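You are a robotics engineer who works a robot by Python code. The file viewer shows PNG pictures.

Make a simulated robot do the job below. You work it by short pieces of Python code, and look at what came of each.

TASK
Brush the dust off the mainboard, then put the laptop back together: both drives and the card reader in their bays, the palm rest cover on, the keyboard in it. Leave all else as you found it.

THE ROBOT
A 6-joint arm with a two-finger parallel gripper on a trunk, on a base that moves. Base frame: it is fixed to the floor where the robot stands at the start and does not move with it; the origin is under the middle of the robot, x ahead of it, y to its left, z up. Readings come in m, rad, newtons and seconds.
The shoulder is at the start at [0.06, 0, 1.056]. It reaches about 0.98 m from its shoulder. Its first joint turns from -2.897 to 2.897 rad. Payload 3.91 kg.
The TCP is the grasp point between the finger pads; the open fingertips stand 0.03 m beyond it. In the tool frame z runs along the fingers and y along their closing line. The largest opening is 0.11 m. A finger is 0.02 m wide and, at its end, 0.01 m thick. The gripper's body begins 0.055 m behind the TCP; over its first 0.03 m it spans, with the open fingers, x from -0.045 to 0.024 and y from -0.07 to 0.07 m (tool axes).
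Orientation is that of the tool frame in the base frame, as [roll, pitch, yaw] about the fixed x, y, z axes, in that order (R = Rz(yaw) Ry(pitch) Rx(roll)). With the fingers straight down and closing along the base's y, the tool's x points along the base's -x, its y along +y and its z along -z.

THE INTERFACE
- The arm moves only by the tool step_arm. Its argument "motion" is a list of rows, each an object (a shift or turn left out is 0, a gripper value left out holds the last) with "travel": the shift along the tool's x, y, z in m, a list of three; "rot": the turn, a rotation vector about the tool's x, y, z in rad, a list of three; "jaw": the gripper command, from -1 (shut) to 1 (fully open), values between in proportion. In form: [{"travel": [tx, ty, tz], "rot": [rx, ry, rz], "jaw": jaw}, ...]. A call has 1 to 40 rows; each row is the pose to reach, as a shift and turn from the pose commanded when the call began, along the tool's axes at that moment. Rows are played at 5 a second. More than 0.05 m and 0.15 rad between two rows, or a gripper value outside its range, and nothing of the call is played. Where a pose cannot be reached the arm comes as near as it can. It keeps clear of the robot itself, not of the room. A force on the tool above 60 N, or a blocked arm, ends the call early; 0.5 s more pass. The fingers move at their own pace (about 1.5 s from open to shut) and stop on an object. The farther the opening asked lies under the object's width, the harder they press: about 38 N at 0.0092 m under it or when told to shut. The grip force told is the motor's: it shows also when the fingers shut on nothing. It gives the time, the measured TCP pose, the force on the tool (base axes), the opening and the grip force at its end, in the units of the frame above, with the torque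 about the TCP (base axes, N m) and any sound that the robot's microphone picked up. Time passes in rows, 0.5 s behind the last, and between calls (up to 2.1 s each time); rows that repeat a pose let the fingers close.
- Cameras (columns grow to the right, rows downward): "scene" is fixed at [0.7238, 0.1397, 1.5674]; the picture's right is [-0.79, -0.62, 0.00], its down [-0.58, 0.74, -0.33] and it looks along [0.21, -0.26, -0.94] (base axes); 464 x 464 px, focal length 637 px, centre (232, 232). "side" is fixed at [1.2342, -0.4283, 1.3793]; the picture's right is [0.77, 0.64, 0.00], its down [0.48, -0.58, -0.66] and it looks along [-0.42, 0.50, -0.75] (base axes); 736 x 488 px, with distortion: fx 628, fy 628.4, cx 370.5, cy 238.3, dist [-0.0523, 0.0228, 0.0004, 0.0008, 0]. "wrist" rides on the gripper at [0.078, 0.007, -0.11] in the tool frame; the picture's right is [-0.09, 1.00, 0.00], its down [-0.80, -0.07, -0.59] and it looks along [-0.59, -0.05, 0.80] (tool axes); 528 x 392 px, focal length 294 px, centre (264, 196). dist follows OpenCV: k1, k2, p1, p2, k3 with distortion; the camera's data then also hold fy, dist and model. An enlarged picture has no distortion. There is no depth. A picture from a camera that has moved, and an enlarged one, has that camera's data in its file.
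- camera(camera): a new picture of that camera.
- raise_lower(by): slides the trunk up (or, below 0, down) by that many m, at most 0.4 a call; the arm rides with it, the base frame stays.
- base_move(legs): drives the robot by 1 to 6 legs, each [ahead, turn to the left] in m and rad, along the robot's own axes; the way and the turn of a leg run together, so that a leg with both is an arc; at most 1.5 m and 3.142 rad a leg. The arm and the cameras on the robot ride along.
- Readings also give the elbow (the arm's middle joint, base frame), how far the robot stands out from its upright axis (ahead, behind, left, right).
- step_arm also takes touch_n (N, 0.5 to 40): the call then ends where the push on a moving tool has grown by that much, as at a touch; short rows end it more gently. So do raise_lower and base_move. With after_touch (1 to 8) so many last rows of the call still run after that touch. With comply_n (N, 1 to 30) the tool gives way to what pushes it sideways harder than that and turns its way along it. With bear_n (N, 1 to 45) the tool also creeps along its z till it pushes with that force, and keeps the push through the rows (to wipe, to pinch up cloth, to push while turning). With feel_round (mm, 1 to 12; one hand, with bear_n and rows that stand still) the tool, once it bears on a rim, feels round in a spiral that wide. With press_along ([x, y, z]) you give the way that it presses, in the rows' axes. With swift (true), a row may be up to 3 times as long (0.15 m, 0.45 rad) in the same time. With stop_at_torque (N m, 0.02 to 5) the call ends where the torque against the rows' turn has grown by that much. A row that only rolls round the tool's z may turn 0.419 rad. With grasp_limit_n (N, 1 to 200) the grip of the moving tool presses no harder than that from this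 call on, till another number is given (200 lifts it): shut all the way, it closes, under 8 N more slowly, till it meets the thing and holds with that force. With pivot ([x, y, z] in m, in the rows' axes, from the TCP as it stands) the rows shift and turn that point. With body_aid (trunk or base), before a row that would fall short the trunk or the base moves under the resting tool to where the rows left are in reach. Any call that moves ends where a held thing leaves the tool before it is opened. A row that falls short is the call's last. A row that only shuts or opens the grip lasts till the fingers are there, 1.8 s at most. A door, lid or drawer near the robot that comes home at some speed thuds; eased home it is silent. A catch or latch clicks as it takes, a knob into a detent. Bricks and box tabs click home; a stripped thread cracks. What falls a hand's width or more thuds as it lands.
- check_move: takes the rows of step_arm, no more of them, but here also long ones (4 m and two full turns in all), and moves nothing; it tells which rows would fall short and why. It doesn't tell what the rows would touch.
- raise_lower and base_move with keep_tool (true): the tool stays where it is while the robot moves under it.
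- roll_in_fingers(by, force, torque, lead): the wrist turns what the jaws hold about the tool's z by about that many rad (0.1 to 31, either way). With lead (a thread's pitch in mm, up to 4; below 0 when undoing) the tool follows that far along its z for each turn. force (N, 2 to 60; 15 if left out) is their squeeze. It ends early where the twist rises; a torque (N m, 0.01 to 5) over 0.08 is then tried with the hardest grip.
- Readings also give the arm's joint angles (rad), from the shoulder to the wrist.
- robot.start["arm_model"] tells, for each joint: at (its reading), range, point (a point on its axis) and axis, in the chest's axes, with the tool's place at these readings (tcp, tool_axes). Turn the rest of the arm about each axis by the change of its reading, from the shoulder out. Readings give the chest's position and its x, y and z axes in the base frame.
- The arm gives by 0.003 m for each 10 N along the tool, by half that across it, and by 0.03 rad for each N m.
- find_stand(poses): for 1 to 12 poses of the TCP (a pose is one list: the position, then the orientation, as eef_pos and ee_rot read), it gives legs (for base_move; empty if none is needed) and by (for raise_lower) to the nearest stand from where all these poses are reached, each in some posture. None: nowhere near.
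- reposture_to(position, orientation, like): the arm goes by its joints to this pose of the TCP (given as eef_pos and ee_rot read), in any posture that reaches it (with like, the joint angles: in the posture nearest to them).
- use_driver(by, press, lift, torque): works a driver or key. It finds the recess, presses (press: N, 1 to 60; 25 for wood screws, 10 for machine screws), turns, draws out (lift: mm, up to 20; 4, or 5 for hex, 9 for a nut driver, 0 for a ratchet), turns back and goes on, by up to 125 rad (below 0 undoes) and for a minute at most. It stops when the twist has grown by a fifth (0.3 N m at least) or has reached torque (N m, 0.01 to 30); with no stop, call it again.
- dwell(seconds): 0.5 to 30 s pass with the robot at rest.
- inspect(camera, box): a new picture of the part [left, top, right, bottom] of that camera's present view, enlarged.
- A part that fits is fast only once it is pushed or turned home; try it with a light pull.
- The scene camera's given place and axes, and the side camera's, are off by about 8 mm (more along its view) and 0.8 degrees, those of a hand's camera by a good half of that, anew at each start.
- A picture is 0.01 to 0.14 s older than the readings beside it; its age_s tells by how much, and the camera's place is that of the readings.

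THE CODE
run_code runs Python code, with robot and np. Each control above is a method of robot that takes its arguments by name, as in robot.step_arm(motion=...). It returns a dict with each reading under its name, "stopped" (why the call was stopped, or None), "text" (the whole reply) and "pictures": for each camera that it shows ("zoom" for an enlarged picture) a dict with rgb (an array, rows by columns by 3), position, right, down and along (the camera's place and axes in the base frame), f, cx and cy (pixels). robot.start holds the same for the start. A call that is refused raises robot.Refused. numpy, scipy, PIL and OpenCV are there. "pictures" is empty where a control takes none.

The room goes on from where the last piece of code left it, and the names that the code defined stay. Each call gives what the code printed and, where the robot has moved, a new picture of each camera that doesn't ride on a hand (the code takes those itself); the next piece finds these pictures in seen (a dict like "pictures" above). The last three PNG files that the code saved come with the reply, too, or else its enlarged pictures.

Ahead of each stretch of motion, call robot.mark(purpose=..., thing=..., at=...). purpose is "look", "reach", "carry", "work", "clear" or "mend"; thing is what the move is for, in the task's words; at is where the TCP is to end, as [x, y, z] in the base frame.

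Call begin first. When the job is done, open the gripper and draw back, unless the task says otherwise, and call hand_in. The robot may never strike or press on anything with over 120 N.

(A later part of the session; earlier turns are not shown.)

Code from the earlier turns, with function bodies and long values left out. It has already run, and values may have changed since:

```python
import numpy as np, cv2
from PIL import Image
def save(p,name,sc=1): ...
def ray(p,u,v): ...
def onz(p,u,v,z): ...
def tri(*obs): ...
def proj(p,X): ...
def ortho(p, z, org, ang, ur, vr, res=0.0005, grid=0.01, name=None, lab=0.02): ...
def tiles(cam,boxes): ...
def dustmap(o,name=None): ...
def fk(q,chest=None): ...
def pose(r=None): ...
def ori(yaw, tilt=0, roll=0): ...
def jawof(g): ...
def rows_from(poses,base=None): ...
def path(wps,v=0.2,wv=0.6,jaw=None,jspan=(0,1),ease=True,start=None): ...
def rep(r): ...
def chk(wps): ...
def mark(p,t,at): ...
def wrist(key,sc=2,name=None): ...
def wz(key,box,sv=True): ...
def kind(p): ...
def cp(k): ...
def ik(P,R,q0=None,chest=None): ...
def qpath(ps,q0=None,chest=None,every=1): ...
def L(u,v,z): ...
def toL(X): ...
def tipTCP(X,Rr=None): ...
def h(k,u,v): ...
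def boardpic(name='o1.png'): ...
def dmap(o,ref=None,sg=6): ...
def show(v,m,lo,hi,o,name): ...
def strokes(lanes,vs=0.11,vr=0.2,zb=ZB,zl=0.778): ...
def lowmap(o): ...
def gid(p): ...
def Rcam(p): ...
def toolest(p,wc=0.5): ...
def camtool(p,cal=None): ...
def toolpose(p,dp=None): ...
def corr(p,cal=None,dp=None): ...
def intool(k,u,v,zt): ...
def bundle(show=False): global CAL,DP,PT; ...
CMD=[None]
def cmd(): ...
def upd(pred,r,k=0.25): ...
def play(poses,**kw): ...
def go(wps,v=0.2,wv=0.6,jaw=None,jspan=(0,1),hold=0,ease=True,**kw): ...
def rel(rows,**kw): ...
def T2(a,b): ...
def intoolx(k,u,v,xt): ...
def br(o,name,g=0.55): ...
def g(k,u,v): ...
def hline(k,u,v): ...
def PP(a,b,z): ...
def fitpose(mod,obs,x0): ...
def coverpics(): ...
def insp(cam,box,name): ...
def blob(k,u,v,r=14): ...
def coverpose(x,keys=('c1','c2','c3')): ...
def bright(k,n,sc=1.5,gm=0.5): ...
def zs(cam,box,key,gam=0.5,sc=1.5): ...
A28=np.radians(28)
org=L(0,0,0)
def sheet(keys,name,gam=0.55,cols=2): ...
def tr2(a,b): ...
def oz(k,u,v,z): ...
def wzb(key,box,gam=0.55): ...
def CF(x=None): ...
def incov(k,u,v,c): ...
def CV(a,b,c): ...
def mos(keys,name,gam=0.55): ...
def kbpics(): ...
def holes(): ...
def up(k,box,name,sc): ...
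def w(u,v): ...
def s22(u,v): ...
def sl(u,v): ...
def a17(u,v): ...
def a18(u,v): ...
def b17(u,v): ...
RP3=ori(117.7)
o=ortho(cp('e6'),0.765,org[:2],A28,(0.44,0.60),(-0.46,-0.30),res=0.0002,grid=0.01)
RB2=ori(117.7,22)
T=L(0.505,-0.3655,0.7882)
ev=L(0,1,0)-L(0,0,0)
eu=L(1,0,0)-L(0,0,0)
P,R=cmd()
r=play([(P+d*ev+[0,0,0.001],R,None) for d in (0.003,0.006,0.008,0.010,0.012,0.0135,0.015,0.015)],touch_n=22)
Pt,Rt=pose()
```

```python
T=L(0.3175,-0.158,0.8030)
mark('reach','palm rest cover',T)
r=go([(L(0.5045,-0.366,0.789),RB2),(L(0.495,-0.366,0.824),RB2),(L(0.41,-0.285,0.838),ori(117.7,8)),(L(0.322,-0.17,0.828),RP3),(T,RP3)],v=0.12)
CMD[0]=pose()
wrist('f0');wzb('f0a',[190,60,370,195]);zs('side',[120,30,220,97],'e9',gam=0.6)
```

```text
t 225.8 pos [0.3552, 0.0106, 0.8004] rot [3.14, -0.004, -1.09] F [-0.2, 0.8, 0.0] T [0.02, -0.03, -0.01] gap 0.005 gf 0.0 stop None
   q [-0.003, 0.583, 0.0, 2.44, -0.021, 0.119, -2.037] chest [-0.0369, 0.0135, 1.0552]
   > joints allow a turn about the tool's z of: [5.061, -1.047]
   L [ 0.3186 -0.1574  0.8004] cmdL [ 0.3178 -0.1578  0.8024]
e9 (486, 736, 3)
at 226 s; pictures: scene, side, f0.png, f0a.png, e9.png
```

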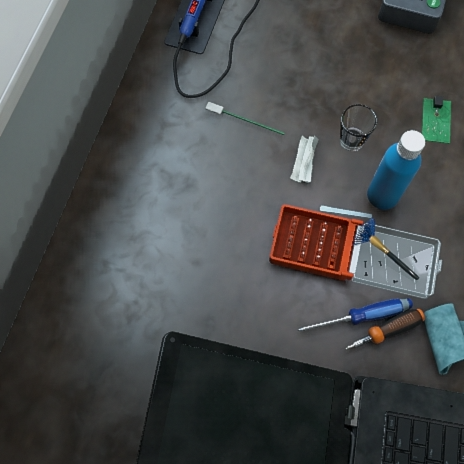

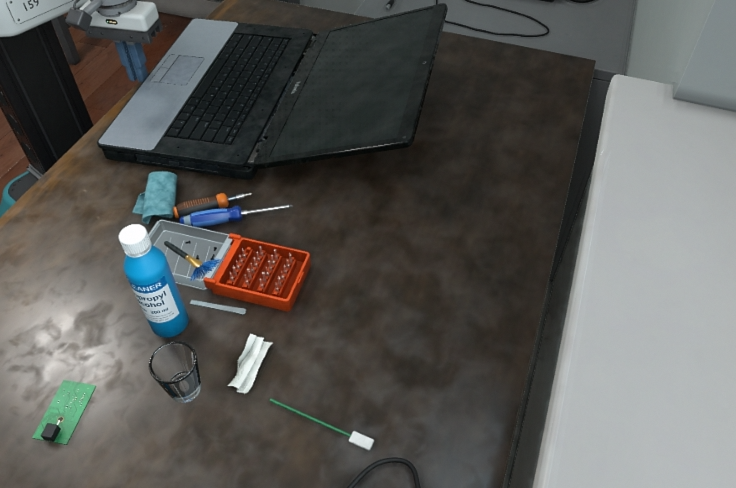

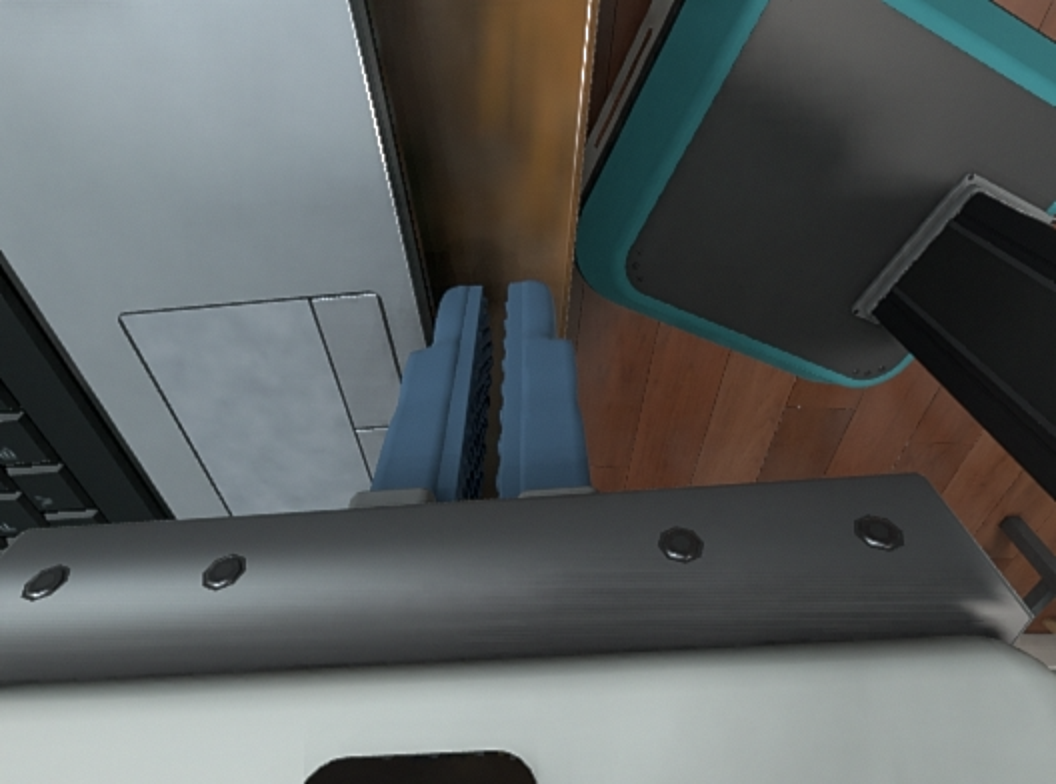

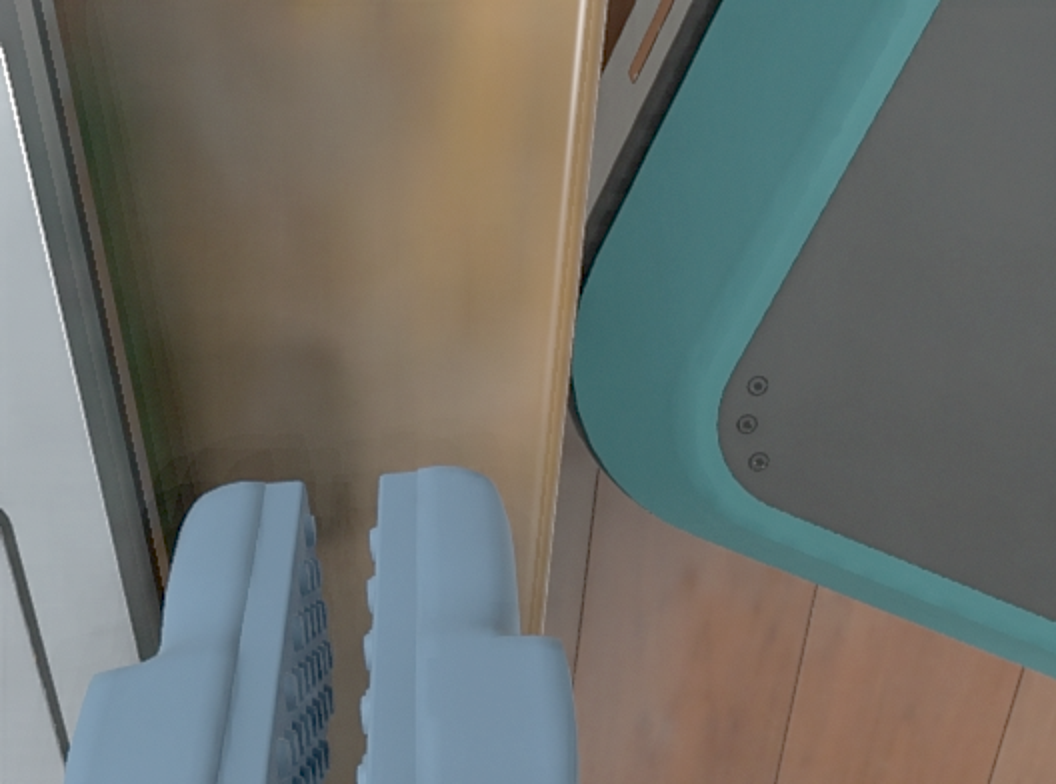

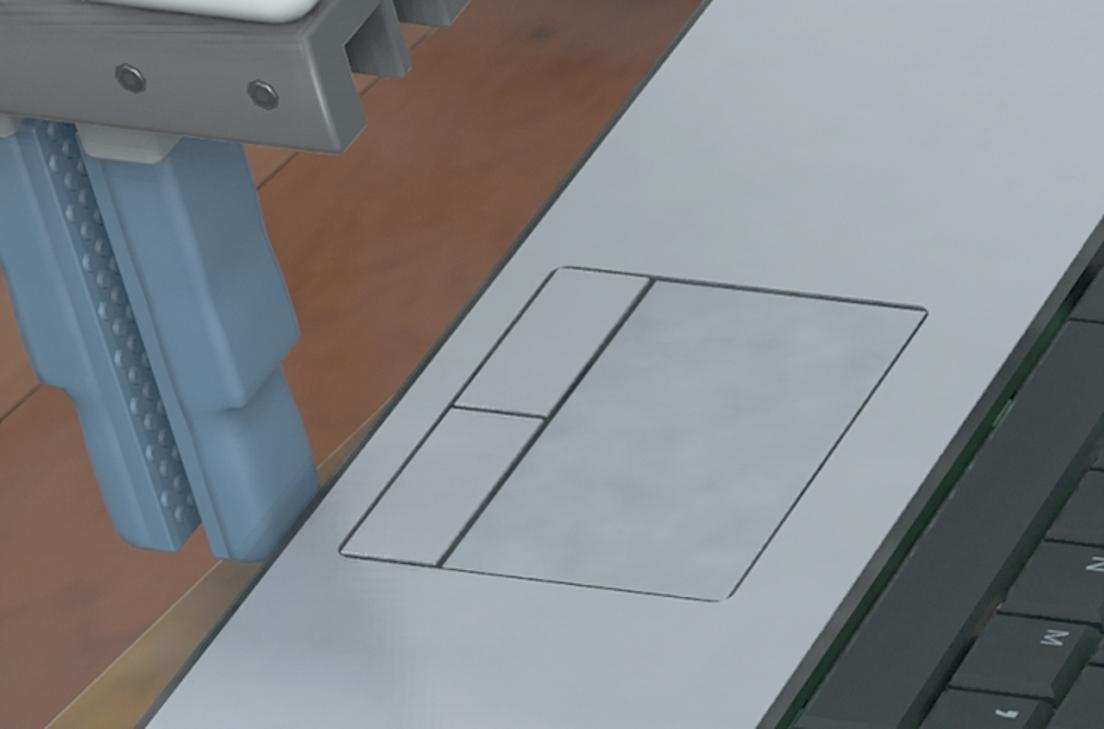

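```python
print([np.round(intool('f0a',u,v,zt)*1000,1) for u,v,zt in [(44,0,0.029),(163,590,0.029),(27,0,0.0228),(140,560,0.0228),(55,0,0.032),(168,570,0.032),(165,600,0.018)]])
kbpics();hs=holes()
zs('side',[90,115,190,182],'e1');zs('scene',[325,360,405,440],'e3',sc=2)
```

```text
[array([ 50., -17.,  29.]), array([  0.5, -17.4,  29. ]), array([ 51.3, -16.8,  22.8]), array([  7. , -17.4,  22.8]), array([ 49.4, -16.9,  32. ]), array([  0.8, -17.2,  32. ]), array([  5.7, -14.9,  18. ])]
h1 (486, 736, 3)
h3 (464, 464, 3)
h2 (486, 736, 3)
RR [-3.4  1.1]
MR [-3.4  1.3]
R2 [-3.3  1. ]
RL [-3.2  1.4]
e1 (486, 736, 3)
e3 (464, 464, 3)
at 226 s; pictures: m3.png, e1.png, e3.png
```

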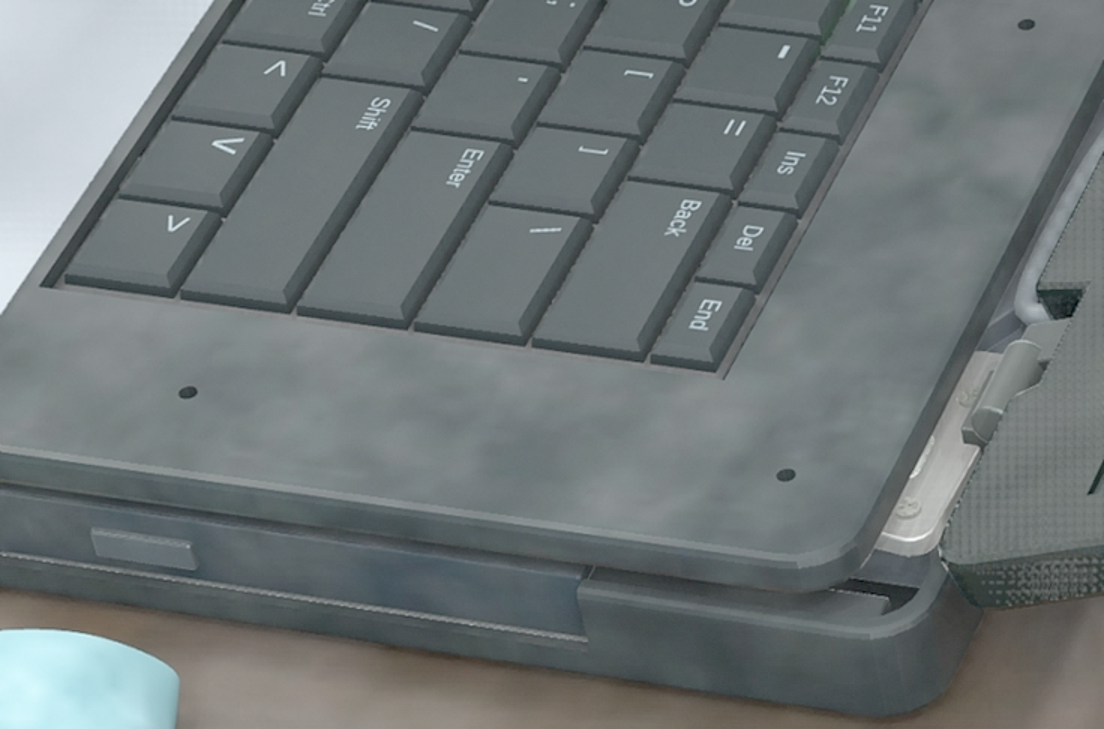

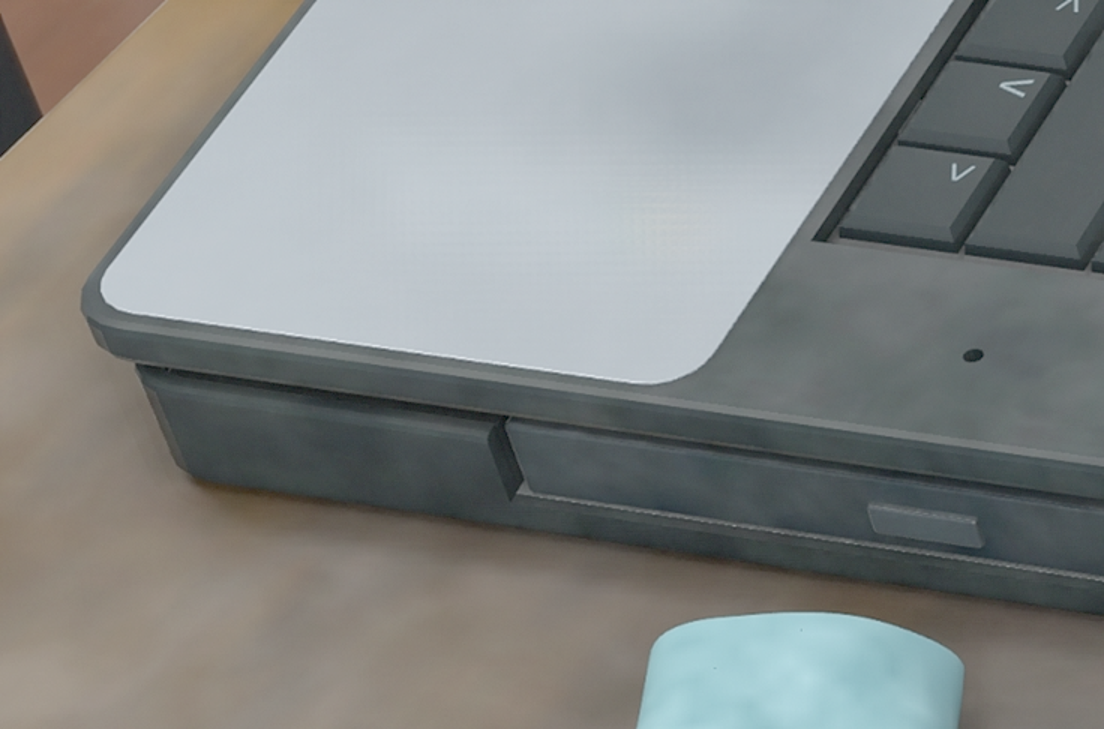

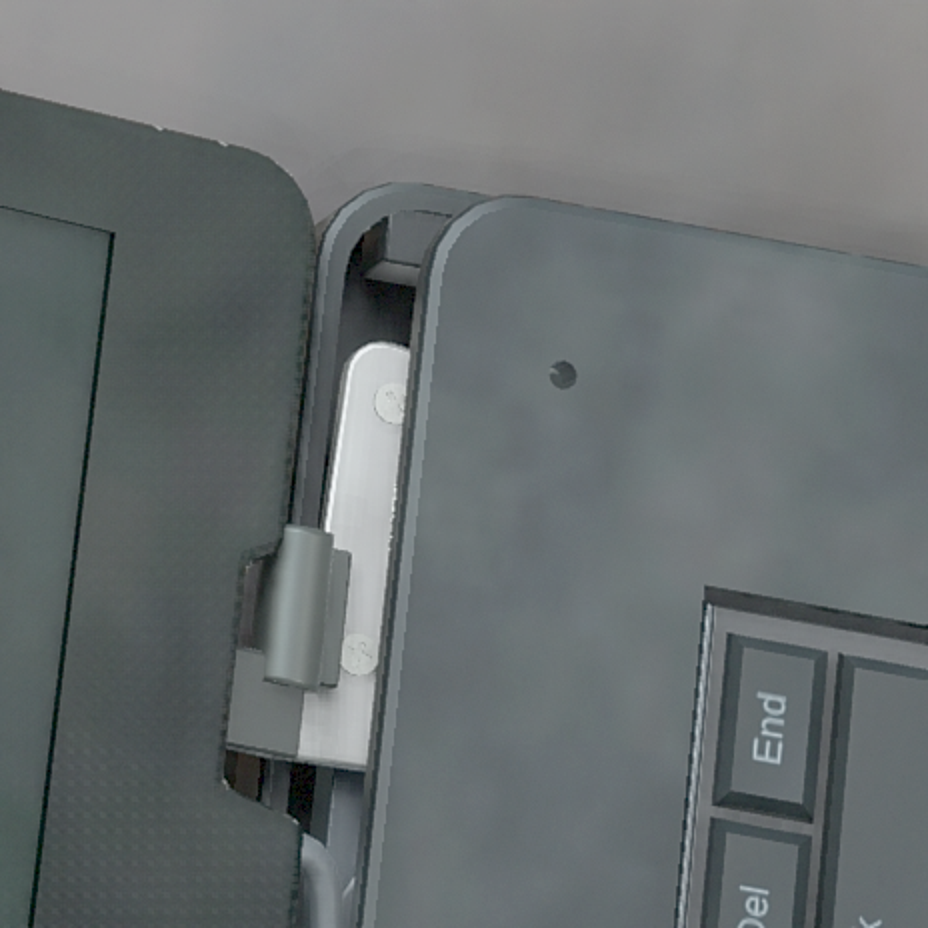

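```python
mark('work','palm rest cover',L(0.325,-0.158,0.802))
r=rel([([0,y,-0.0012],) for y in (-0.002,-0.0035,-0.005,-0.0063,-0.0063)],touch_n=3.5)
print(toL(np.array(r['wrist_force'])))
kbpics();hs=holes()
zs('side',[90,115,190,182],'e1');zs('scene',[325,360,405,440],'e3',sc=2)
```

```text
t 226.9 pos [0.3597, 0.013, 0.8017] rot [3.14, -0.004, -1.09] F [-0.6, -1.8, 0.6] T [-0.01, 0.01, 0.01] gap 0.0048 gf 0.1 stop None
   q [-0.01, 0.581, 0.0, 2.426, -0.019, 0.136, -2.035] chest [-0.0369, 0.0134, 1.0552]
   > joints allow a turn about the tool's z of: [5.061, -1.047]
   L [ 0.3237 -0.1574  0.8017] cmdL [ 0.3246 -0.1574  0.8016]
[-1.3748 -1.3076  0.6   ]
h1 (486, 736, 3)
h3 (464, 464, 3)
h2 (486, 736, 3)
RR [-1.2  1.1]
MR [-1.1  1.1]
R2 [-1.1  1.1]
RL [-1.3  1.2]
e1 (486, 736, 3)
e3 (464, 464, 3)
at 227 s; pictures: scene, side, m3.png, e1.png, e3.png
```

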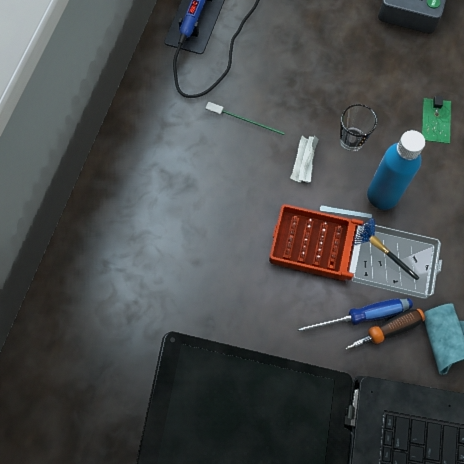

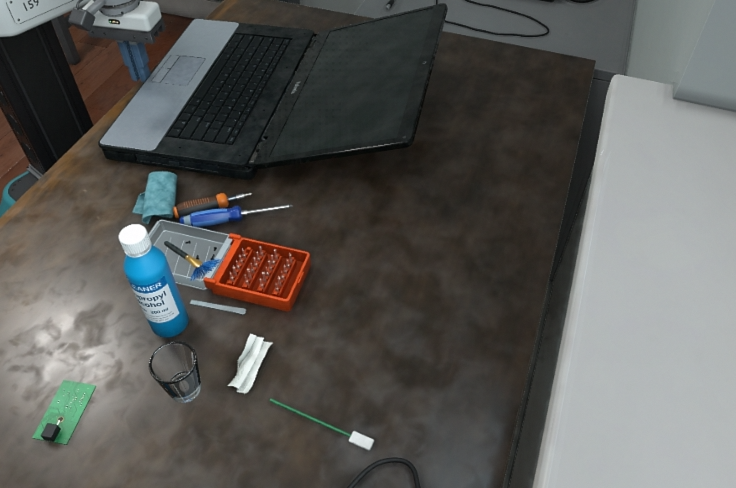

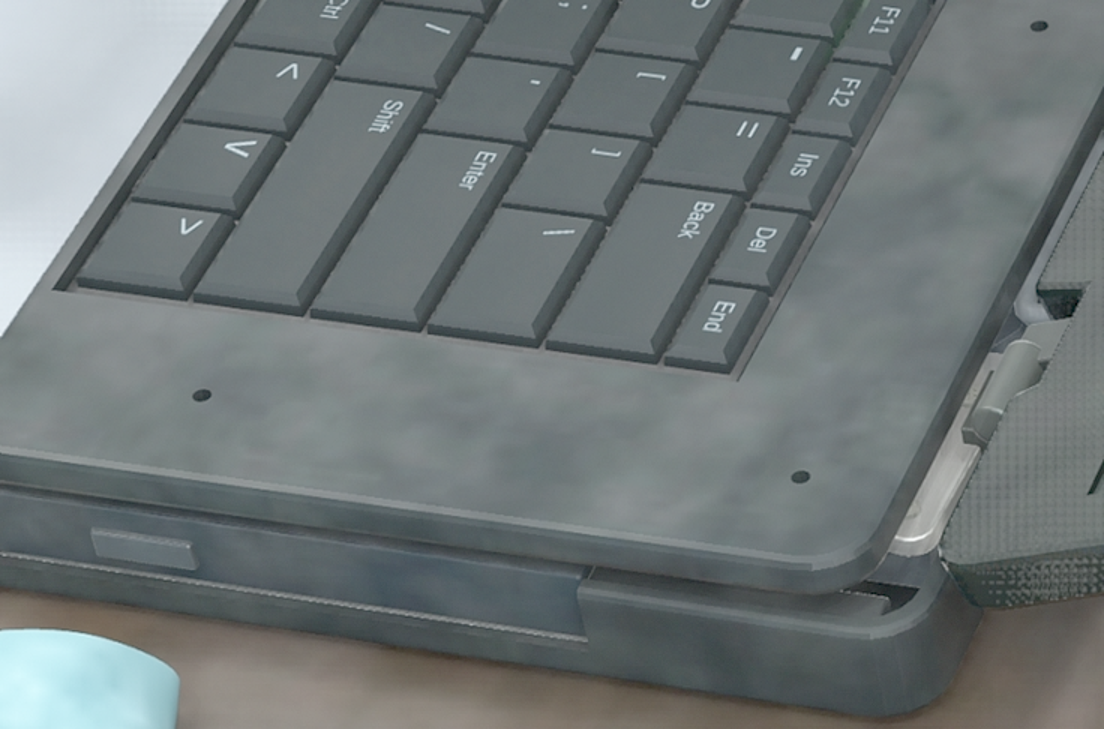

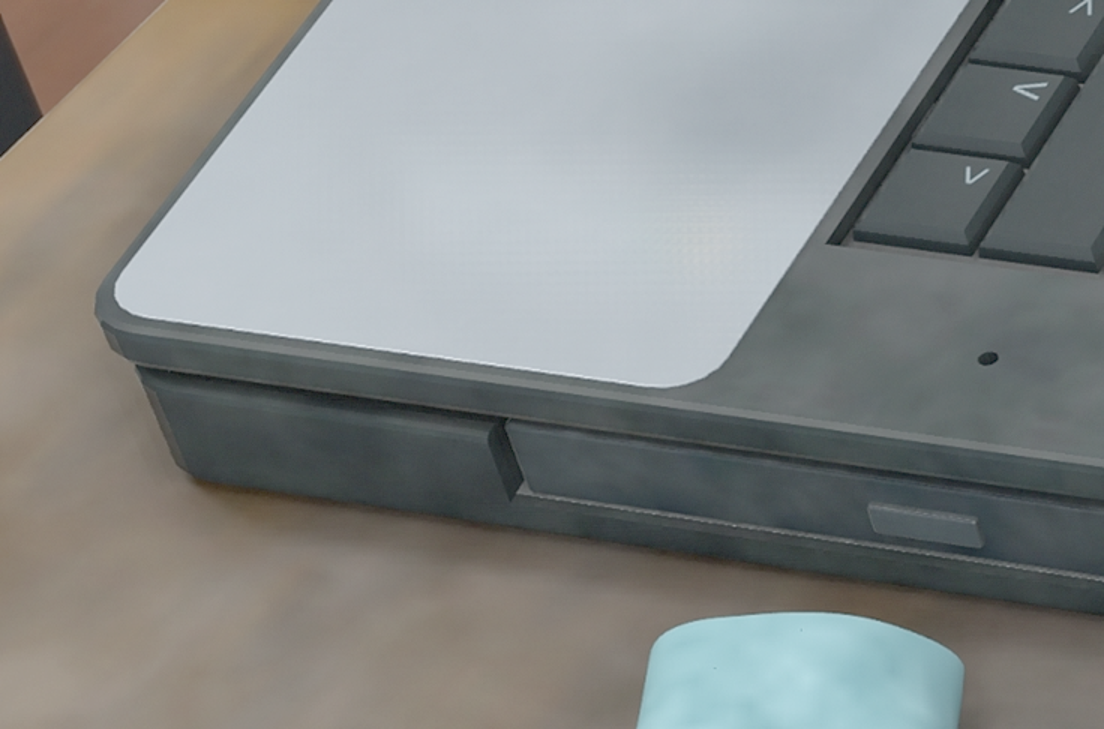

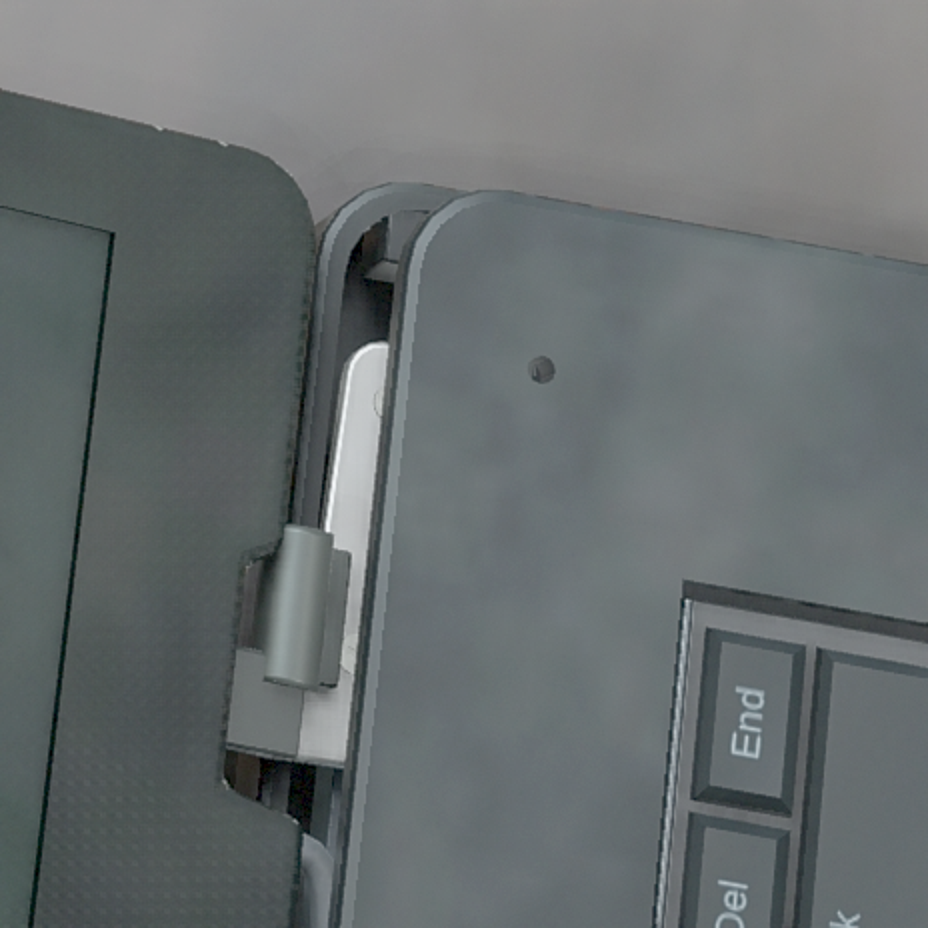

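```python
r=rel([([0,y,0],) for y in (-0.001,-0.002,-0.002)],touch_n=2.5)
print(toL(np.array(r['wrist_force'])))
kbpics();hs=holes()
zs('side',[90,115,190,182],'e1');zs('scene',[325,360,405,440],'e3',sc=2)
```

```text
t 227.7 pos [0.362, 0.0132, 0.8032] rot [3.138, -0.004, -1.09] F [-2.8, -0.2, 1.1] T [-0.04, 0.05, -0.01] gap 0.0049 gf 0.1 stop None
   q [-0.012, 0.583, 0.0, 2.421, -0.019, 0.141, -2.033] chest [-0.037, 0.0134, 1.0552]
   > joints allow a turn about the tool's z of: [5.061, -1.047]
   L [ 0.3258 -0.1583  0.8032] cmdL [ 0.3264 -0.1577  0.802 ]
[-2.5661  1.1379  1.1   ]
h1 (486, 736, 3)
h3 (464, 464, 3)
h2 (486, 736, 3)
RR [0.1 1. ]
MR [0.1 1.1]
R2 [0.2 0.9]
RL [0.2 0.9]
e1 (486, 736, 3)
e3 (464, 464, 3)
at 228 s; pictures: scene, side, m3.png, e1.png, e3.png
```

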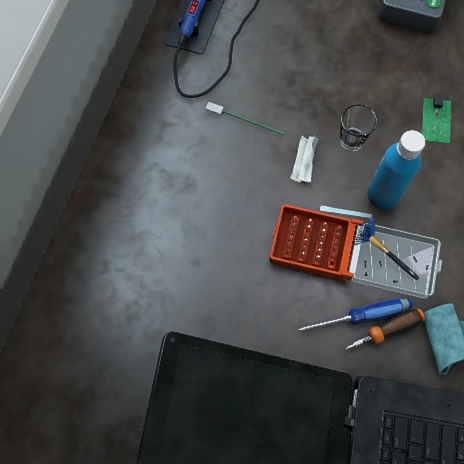

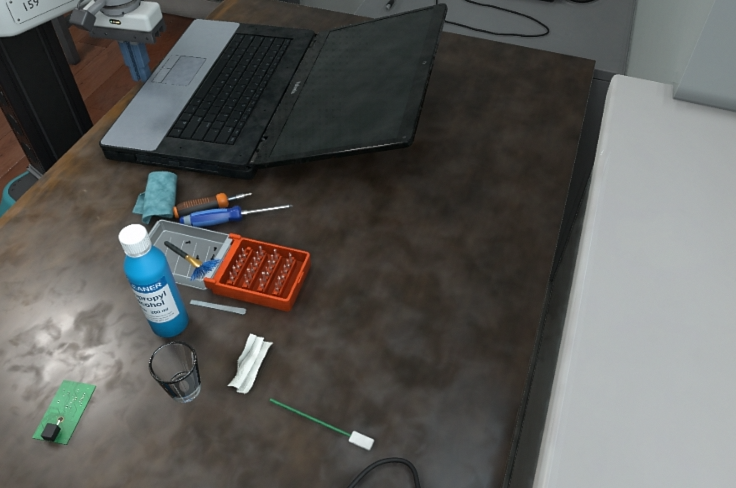

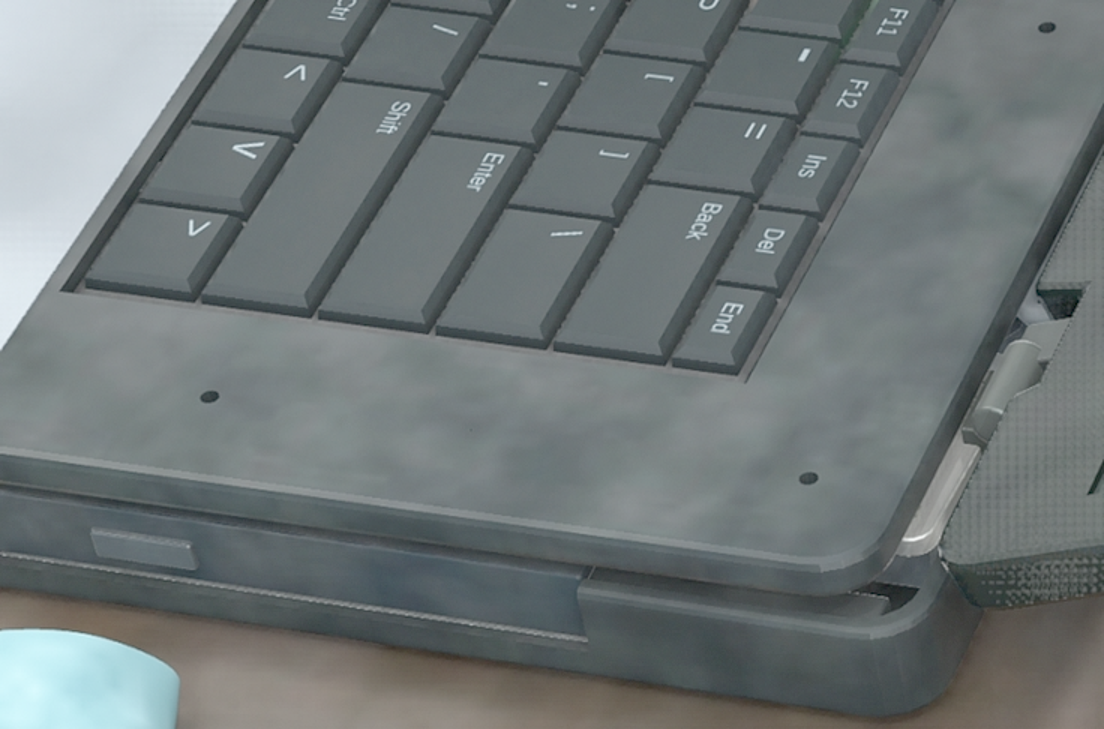

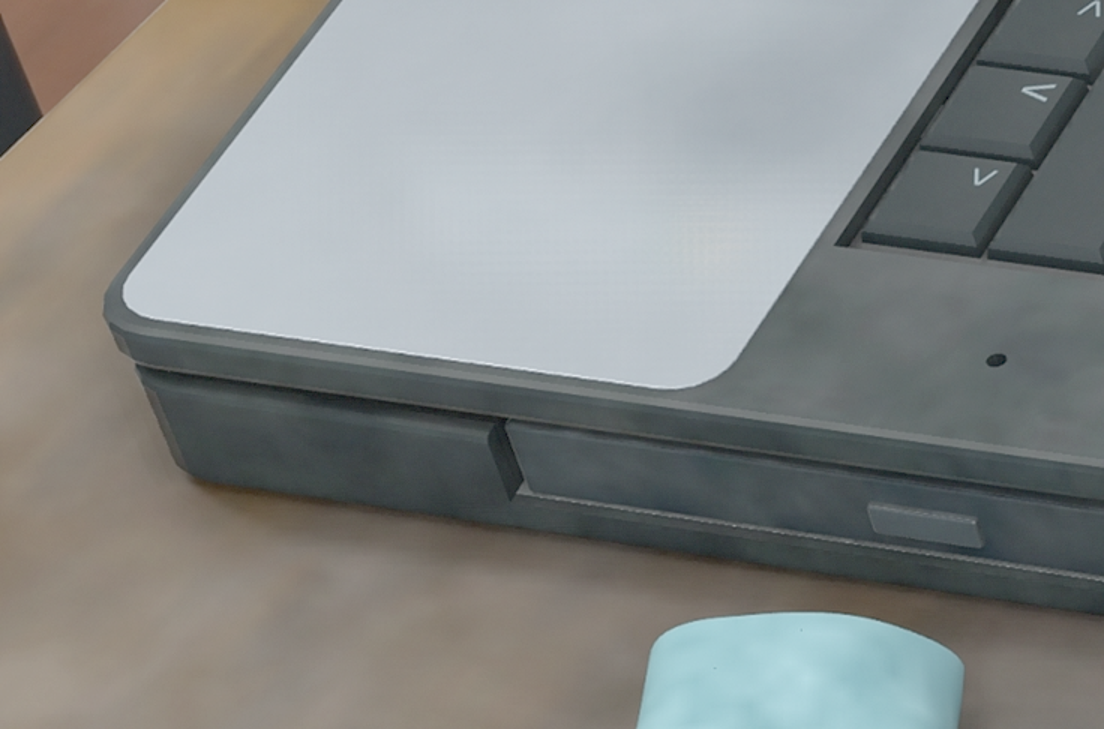

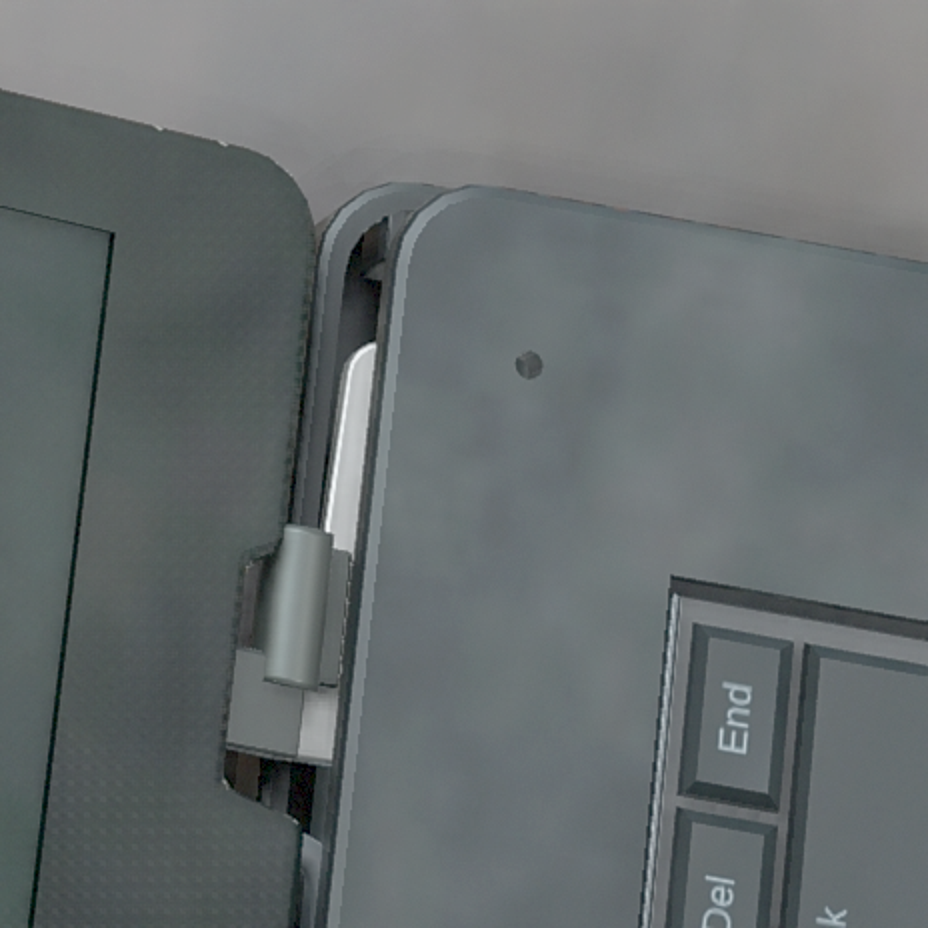

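```python
T=L(0.450,-0.3515,0.8040)
mark('reach','palm rest cover',T)
P,R=cmd()
r=go([(P-0.004*eu+[0,0,0.003],R),(L(0.325,-0.17,0.824),RP3),(L(0.40,-0.30,0.828),RP3),(L(0.448,-0.351,0.820),RP3),(T,RP3)],v=0.12)
wzb('f1a',[190,100,370,235]);zs('side',[130,120,230,187],'e9',gam=0.6);zs('scene',[384,340,464,420],'e4',sc=2)
```

```text
t 230.9 pos [0.563, -0.0992, 0.8043] rot [-3.137, 0.003, -1.088] F [0.6, 0.1, 0.2] T [0.02, 0.0, 0.03] gap 0.0052 gf 0.0 stop None
   q [0.197, 0.824, 0.0, 1.744, 0.009, 0.572, -2.269] chest [-0.0367, 0.0135, 1.0552]
   > joints allow a turn about the tool's z of: [5.236, -0.698]
   L [ 0.4505 -0.3519  0.8043] cmdL [ 0.4501 -0.3516  0.8041]
e9 (486, 736, 3)
e4 (464, 464, 3)
at 231 s; pictures: scene, side, f1a.png, e9.png, e4.png
```

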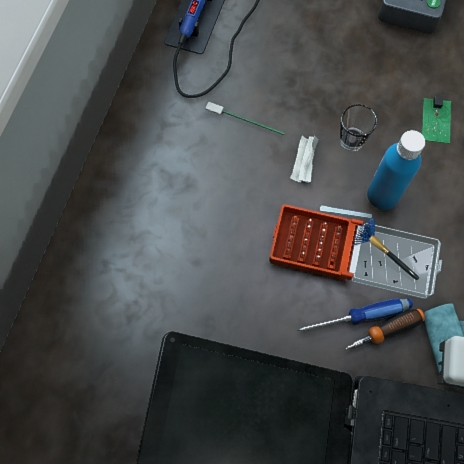

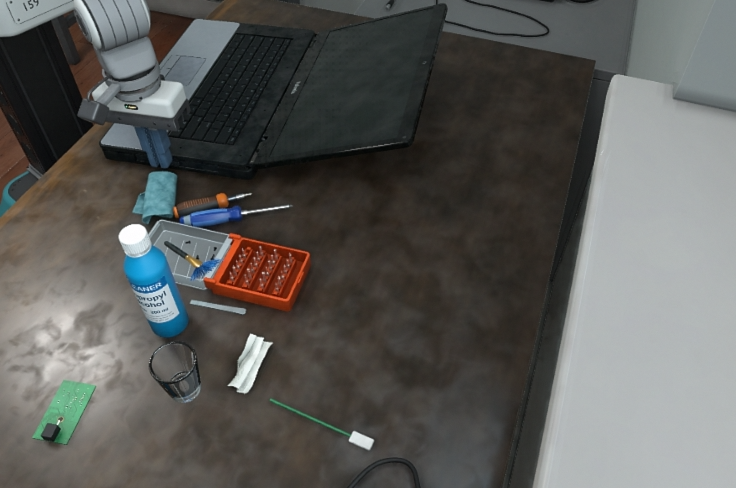

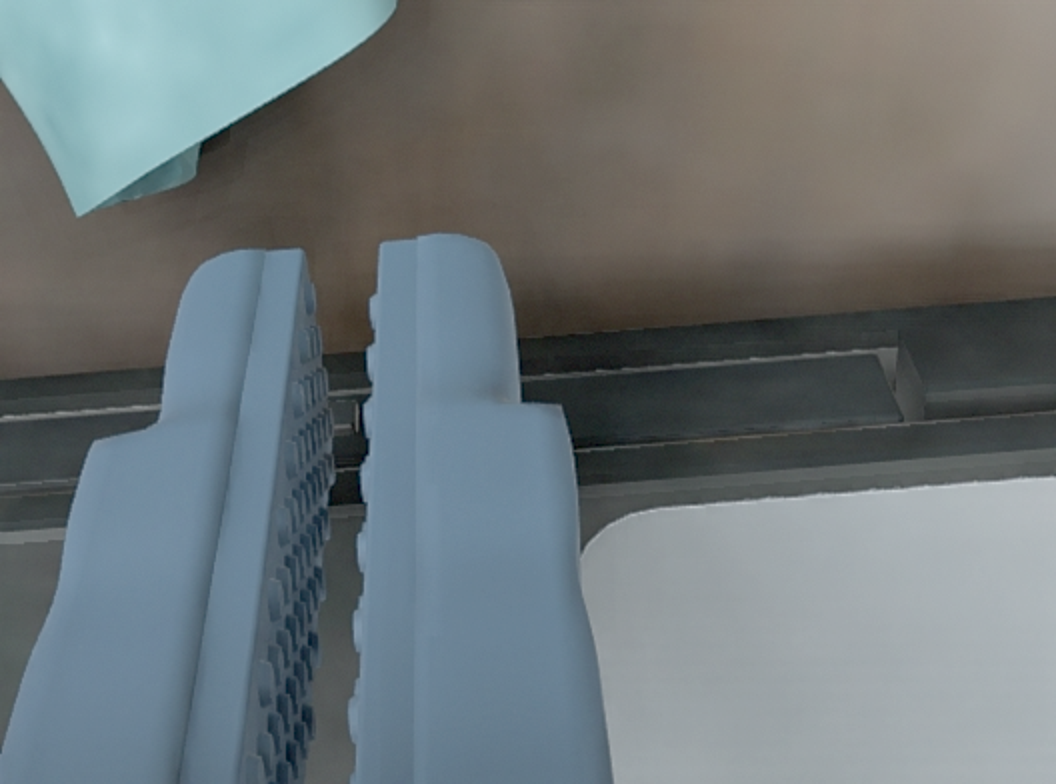

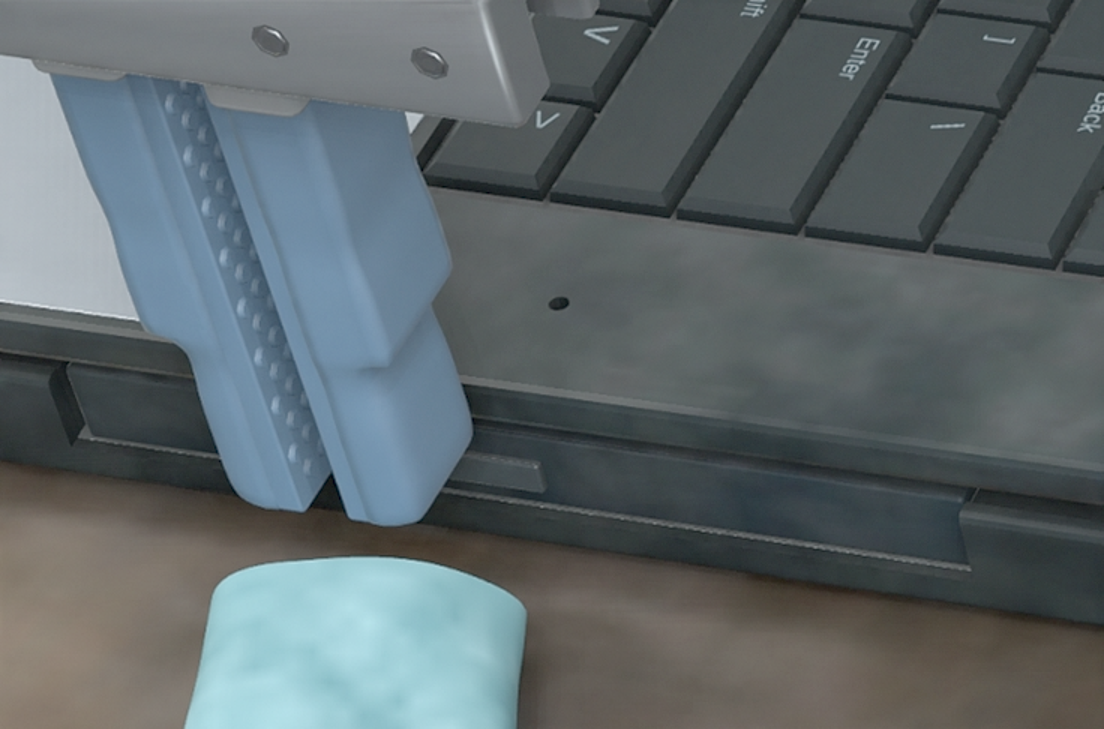

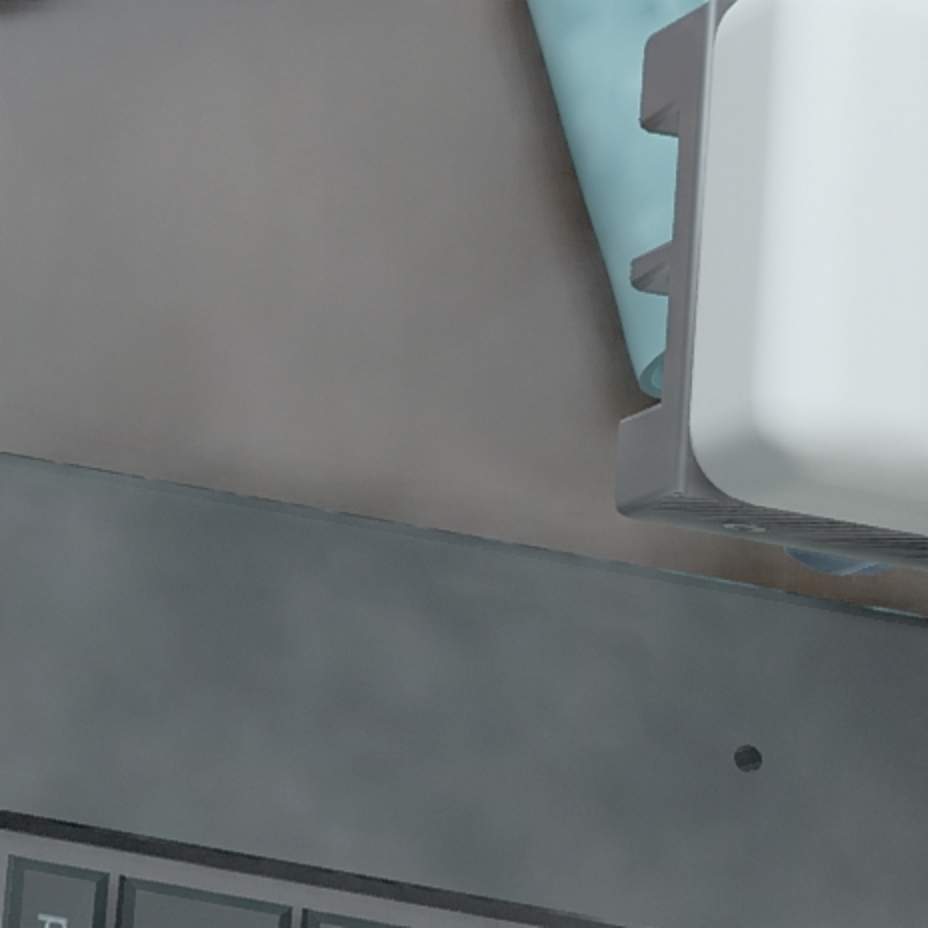

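```python
xe=np.mean([intool('f1a',u,v,zt)[0] for u,v,zt in [(700,441,0.0325),(700,470,0.0262)]]);print('edge x',xe)
d=-xe-0.0097+0.0017+0.0005;print(d)
mark('work','palm rest cover',pose()[0]+d*ev)
r=rel([([-x,0,0.0005],) for x in (d*0.4,d*0.7,d*0.9,d)],touch_n=4)
zs('side',[250,15,325,65],'h2',gam=0.5);zs('side',[160,108,270,181],'h1',gam=0.5);zs('scene',[325,360,405,440],'e3',sc=2)
try: hs=holes()
except Exception as e: print(e)
```

```text
edge x -0.01468528988530169
0.0071852898853016905
t 232.0 pos [0.5603, -0.0937, 0.8044] rot [-3.137, 0.002, -1.088] F [1.1, -0.6, 0.1] T [-0.03, -0.01, -0.04] gap 0.0051 gf 0.1 stop None
   q [0.187, 0.817, 0.0, 1.761, 0.009, 0.562, -2.258] chest [-0.0366, 0.0134, 1.0552]
   > joints allow a turn about the tool's z of: [5.236, -0.698]
   L [ 0.4507 -0.3458  0.8044] cmdL [ 0.4503 -0.3448  0.8038]
h2 (486, 736, 3)
h1 (486, 736, 3)
e3 (464, 464, 3)
RR [-2.8  3.3]
MR [-2.8  4.3]
R2 [-1.7  3.3]
RL [0.5 3.6]
at 232 s; pictures: scene, side, h2.png, h1.png, e3.png
```

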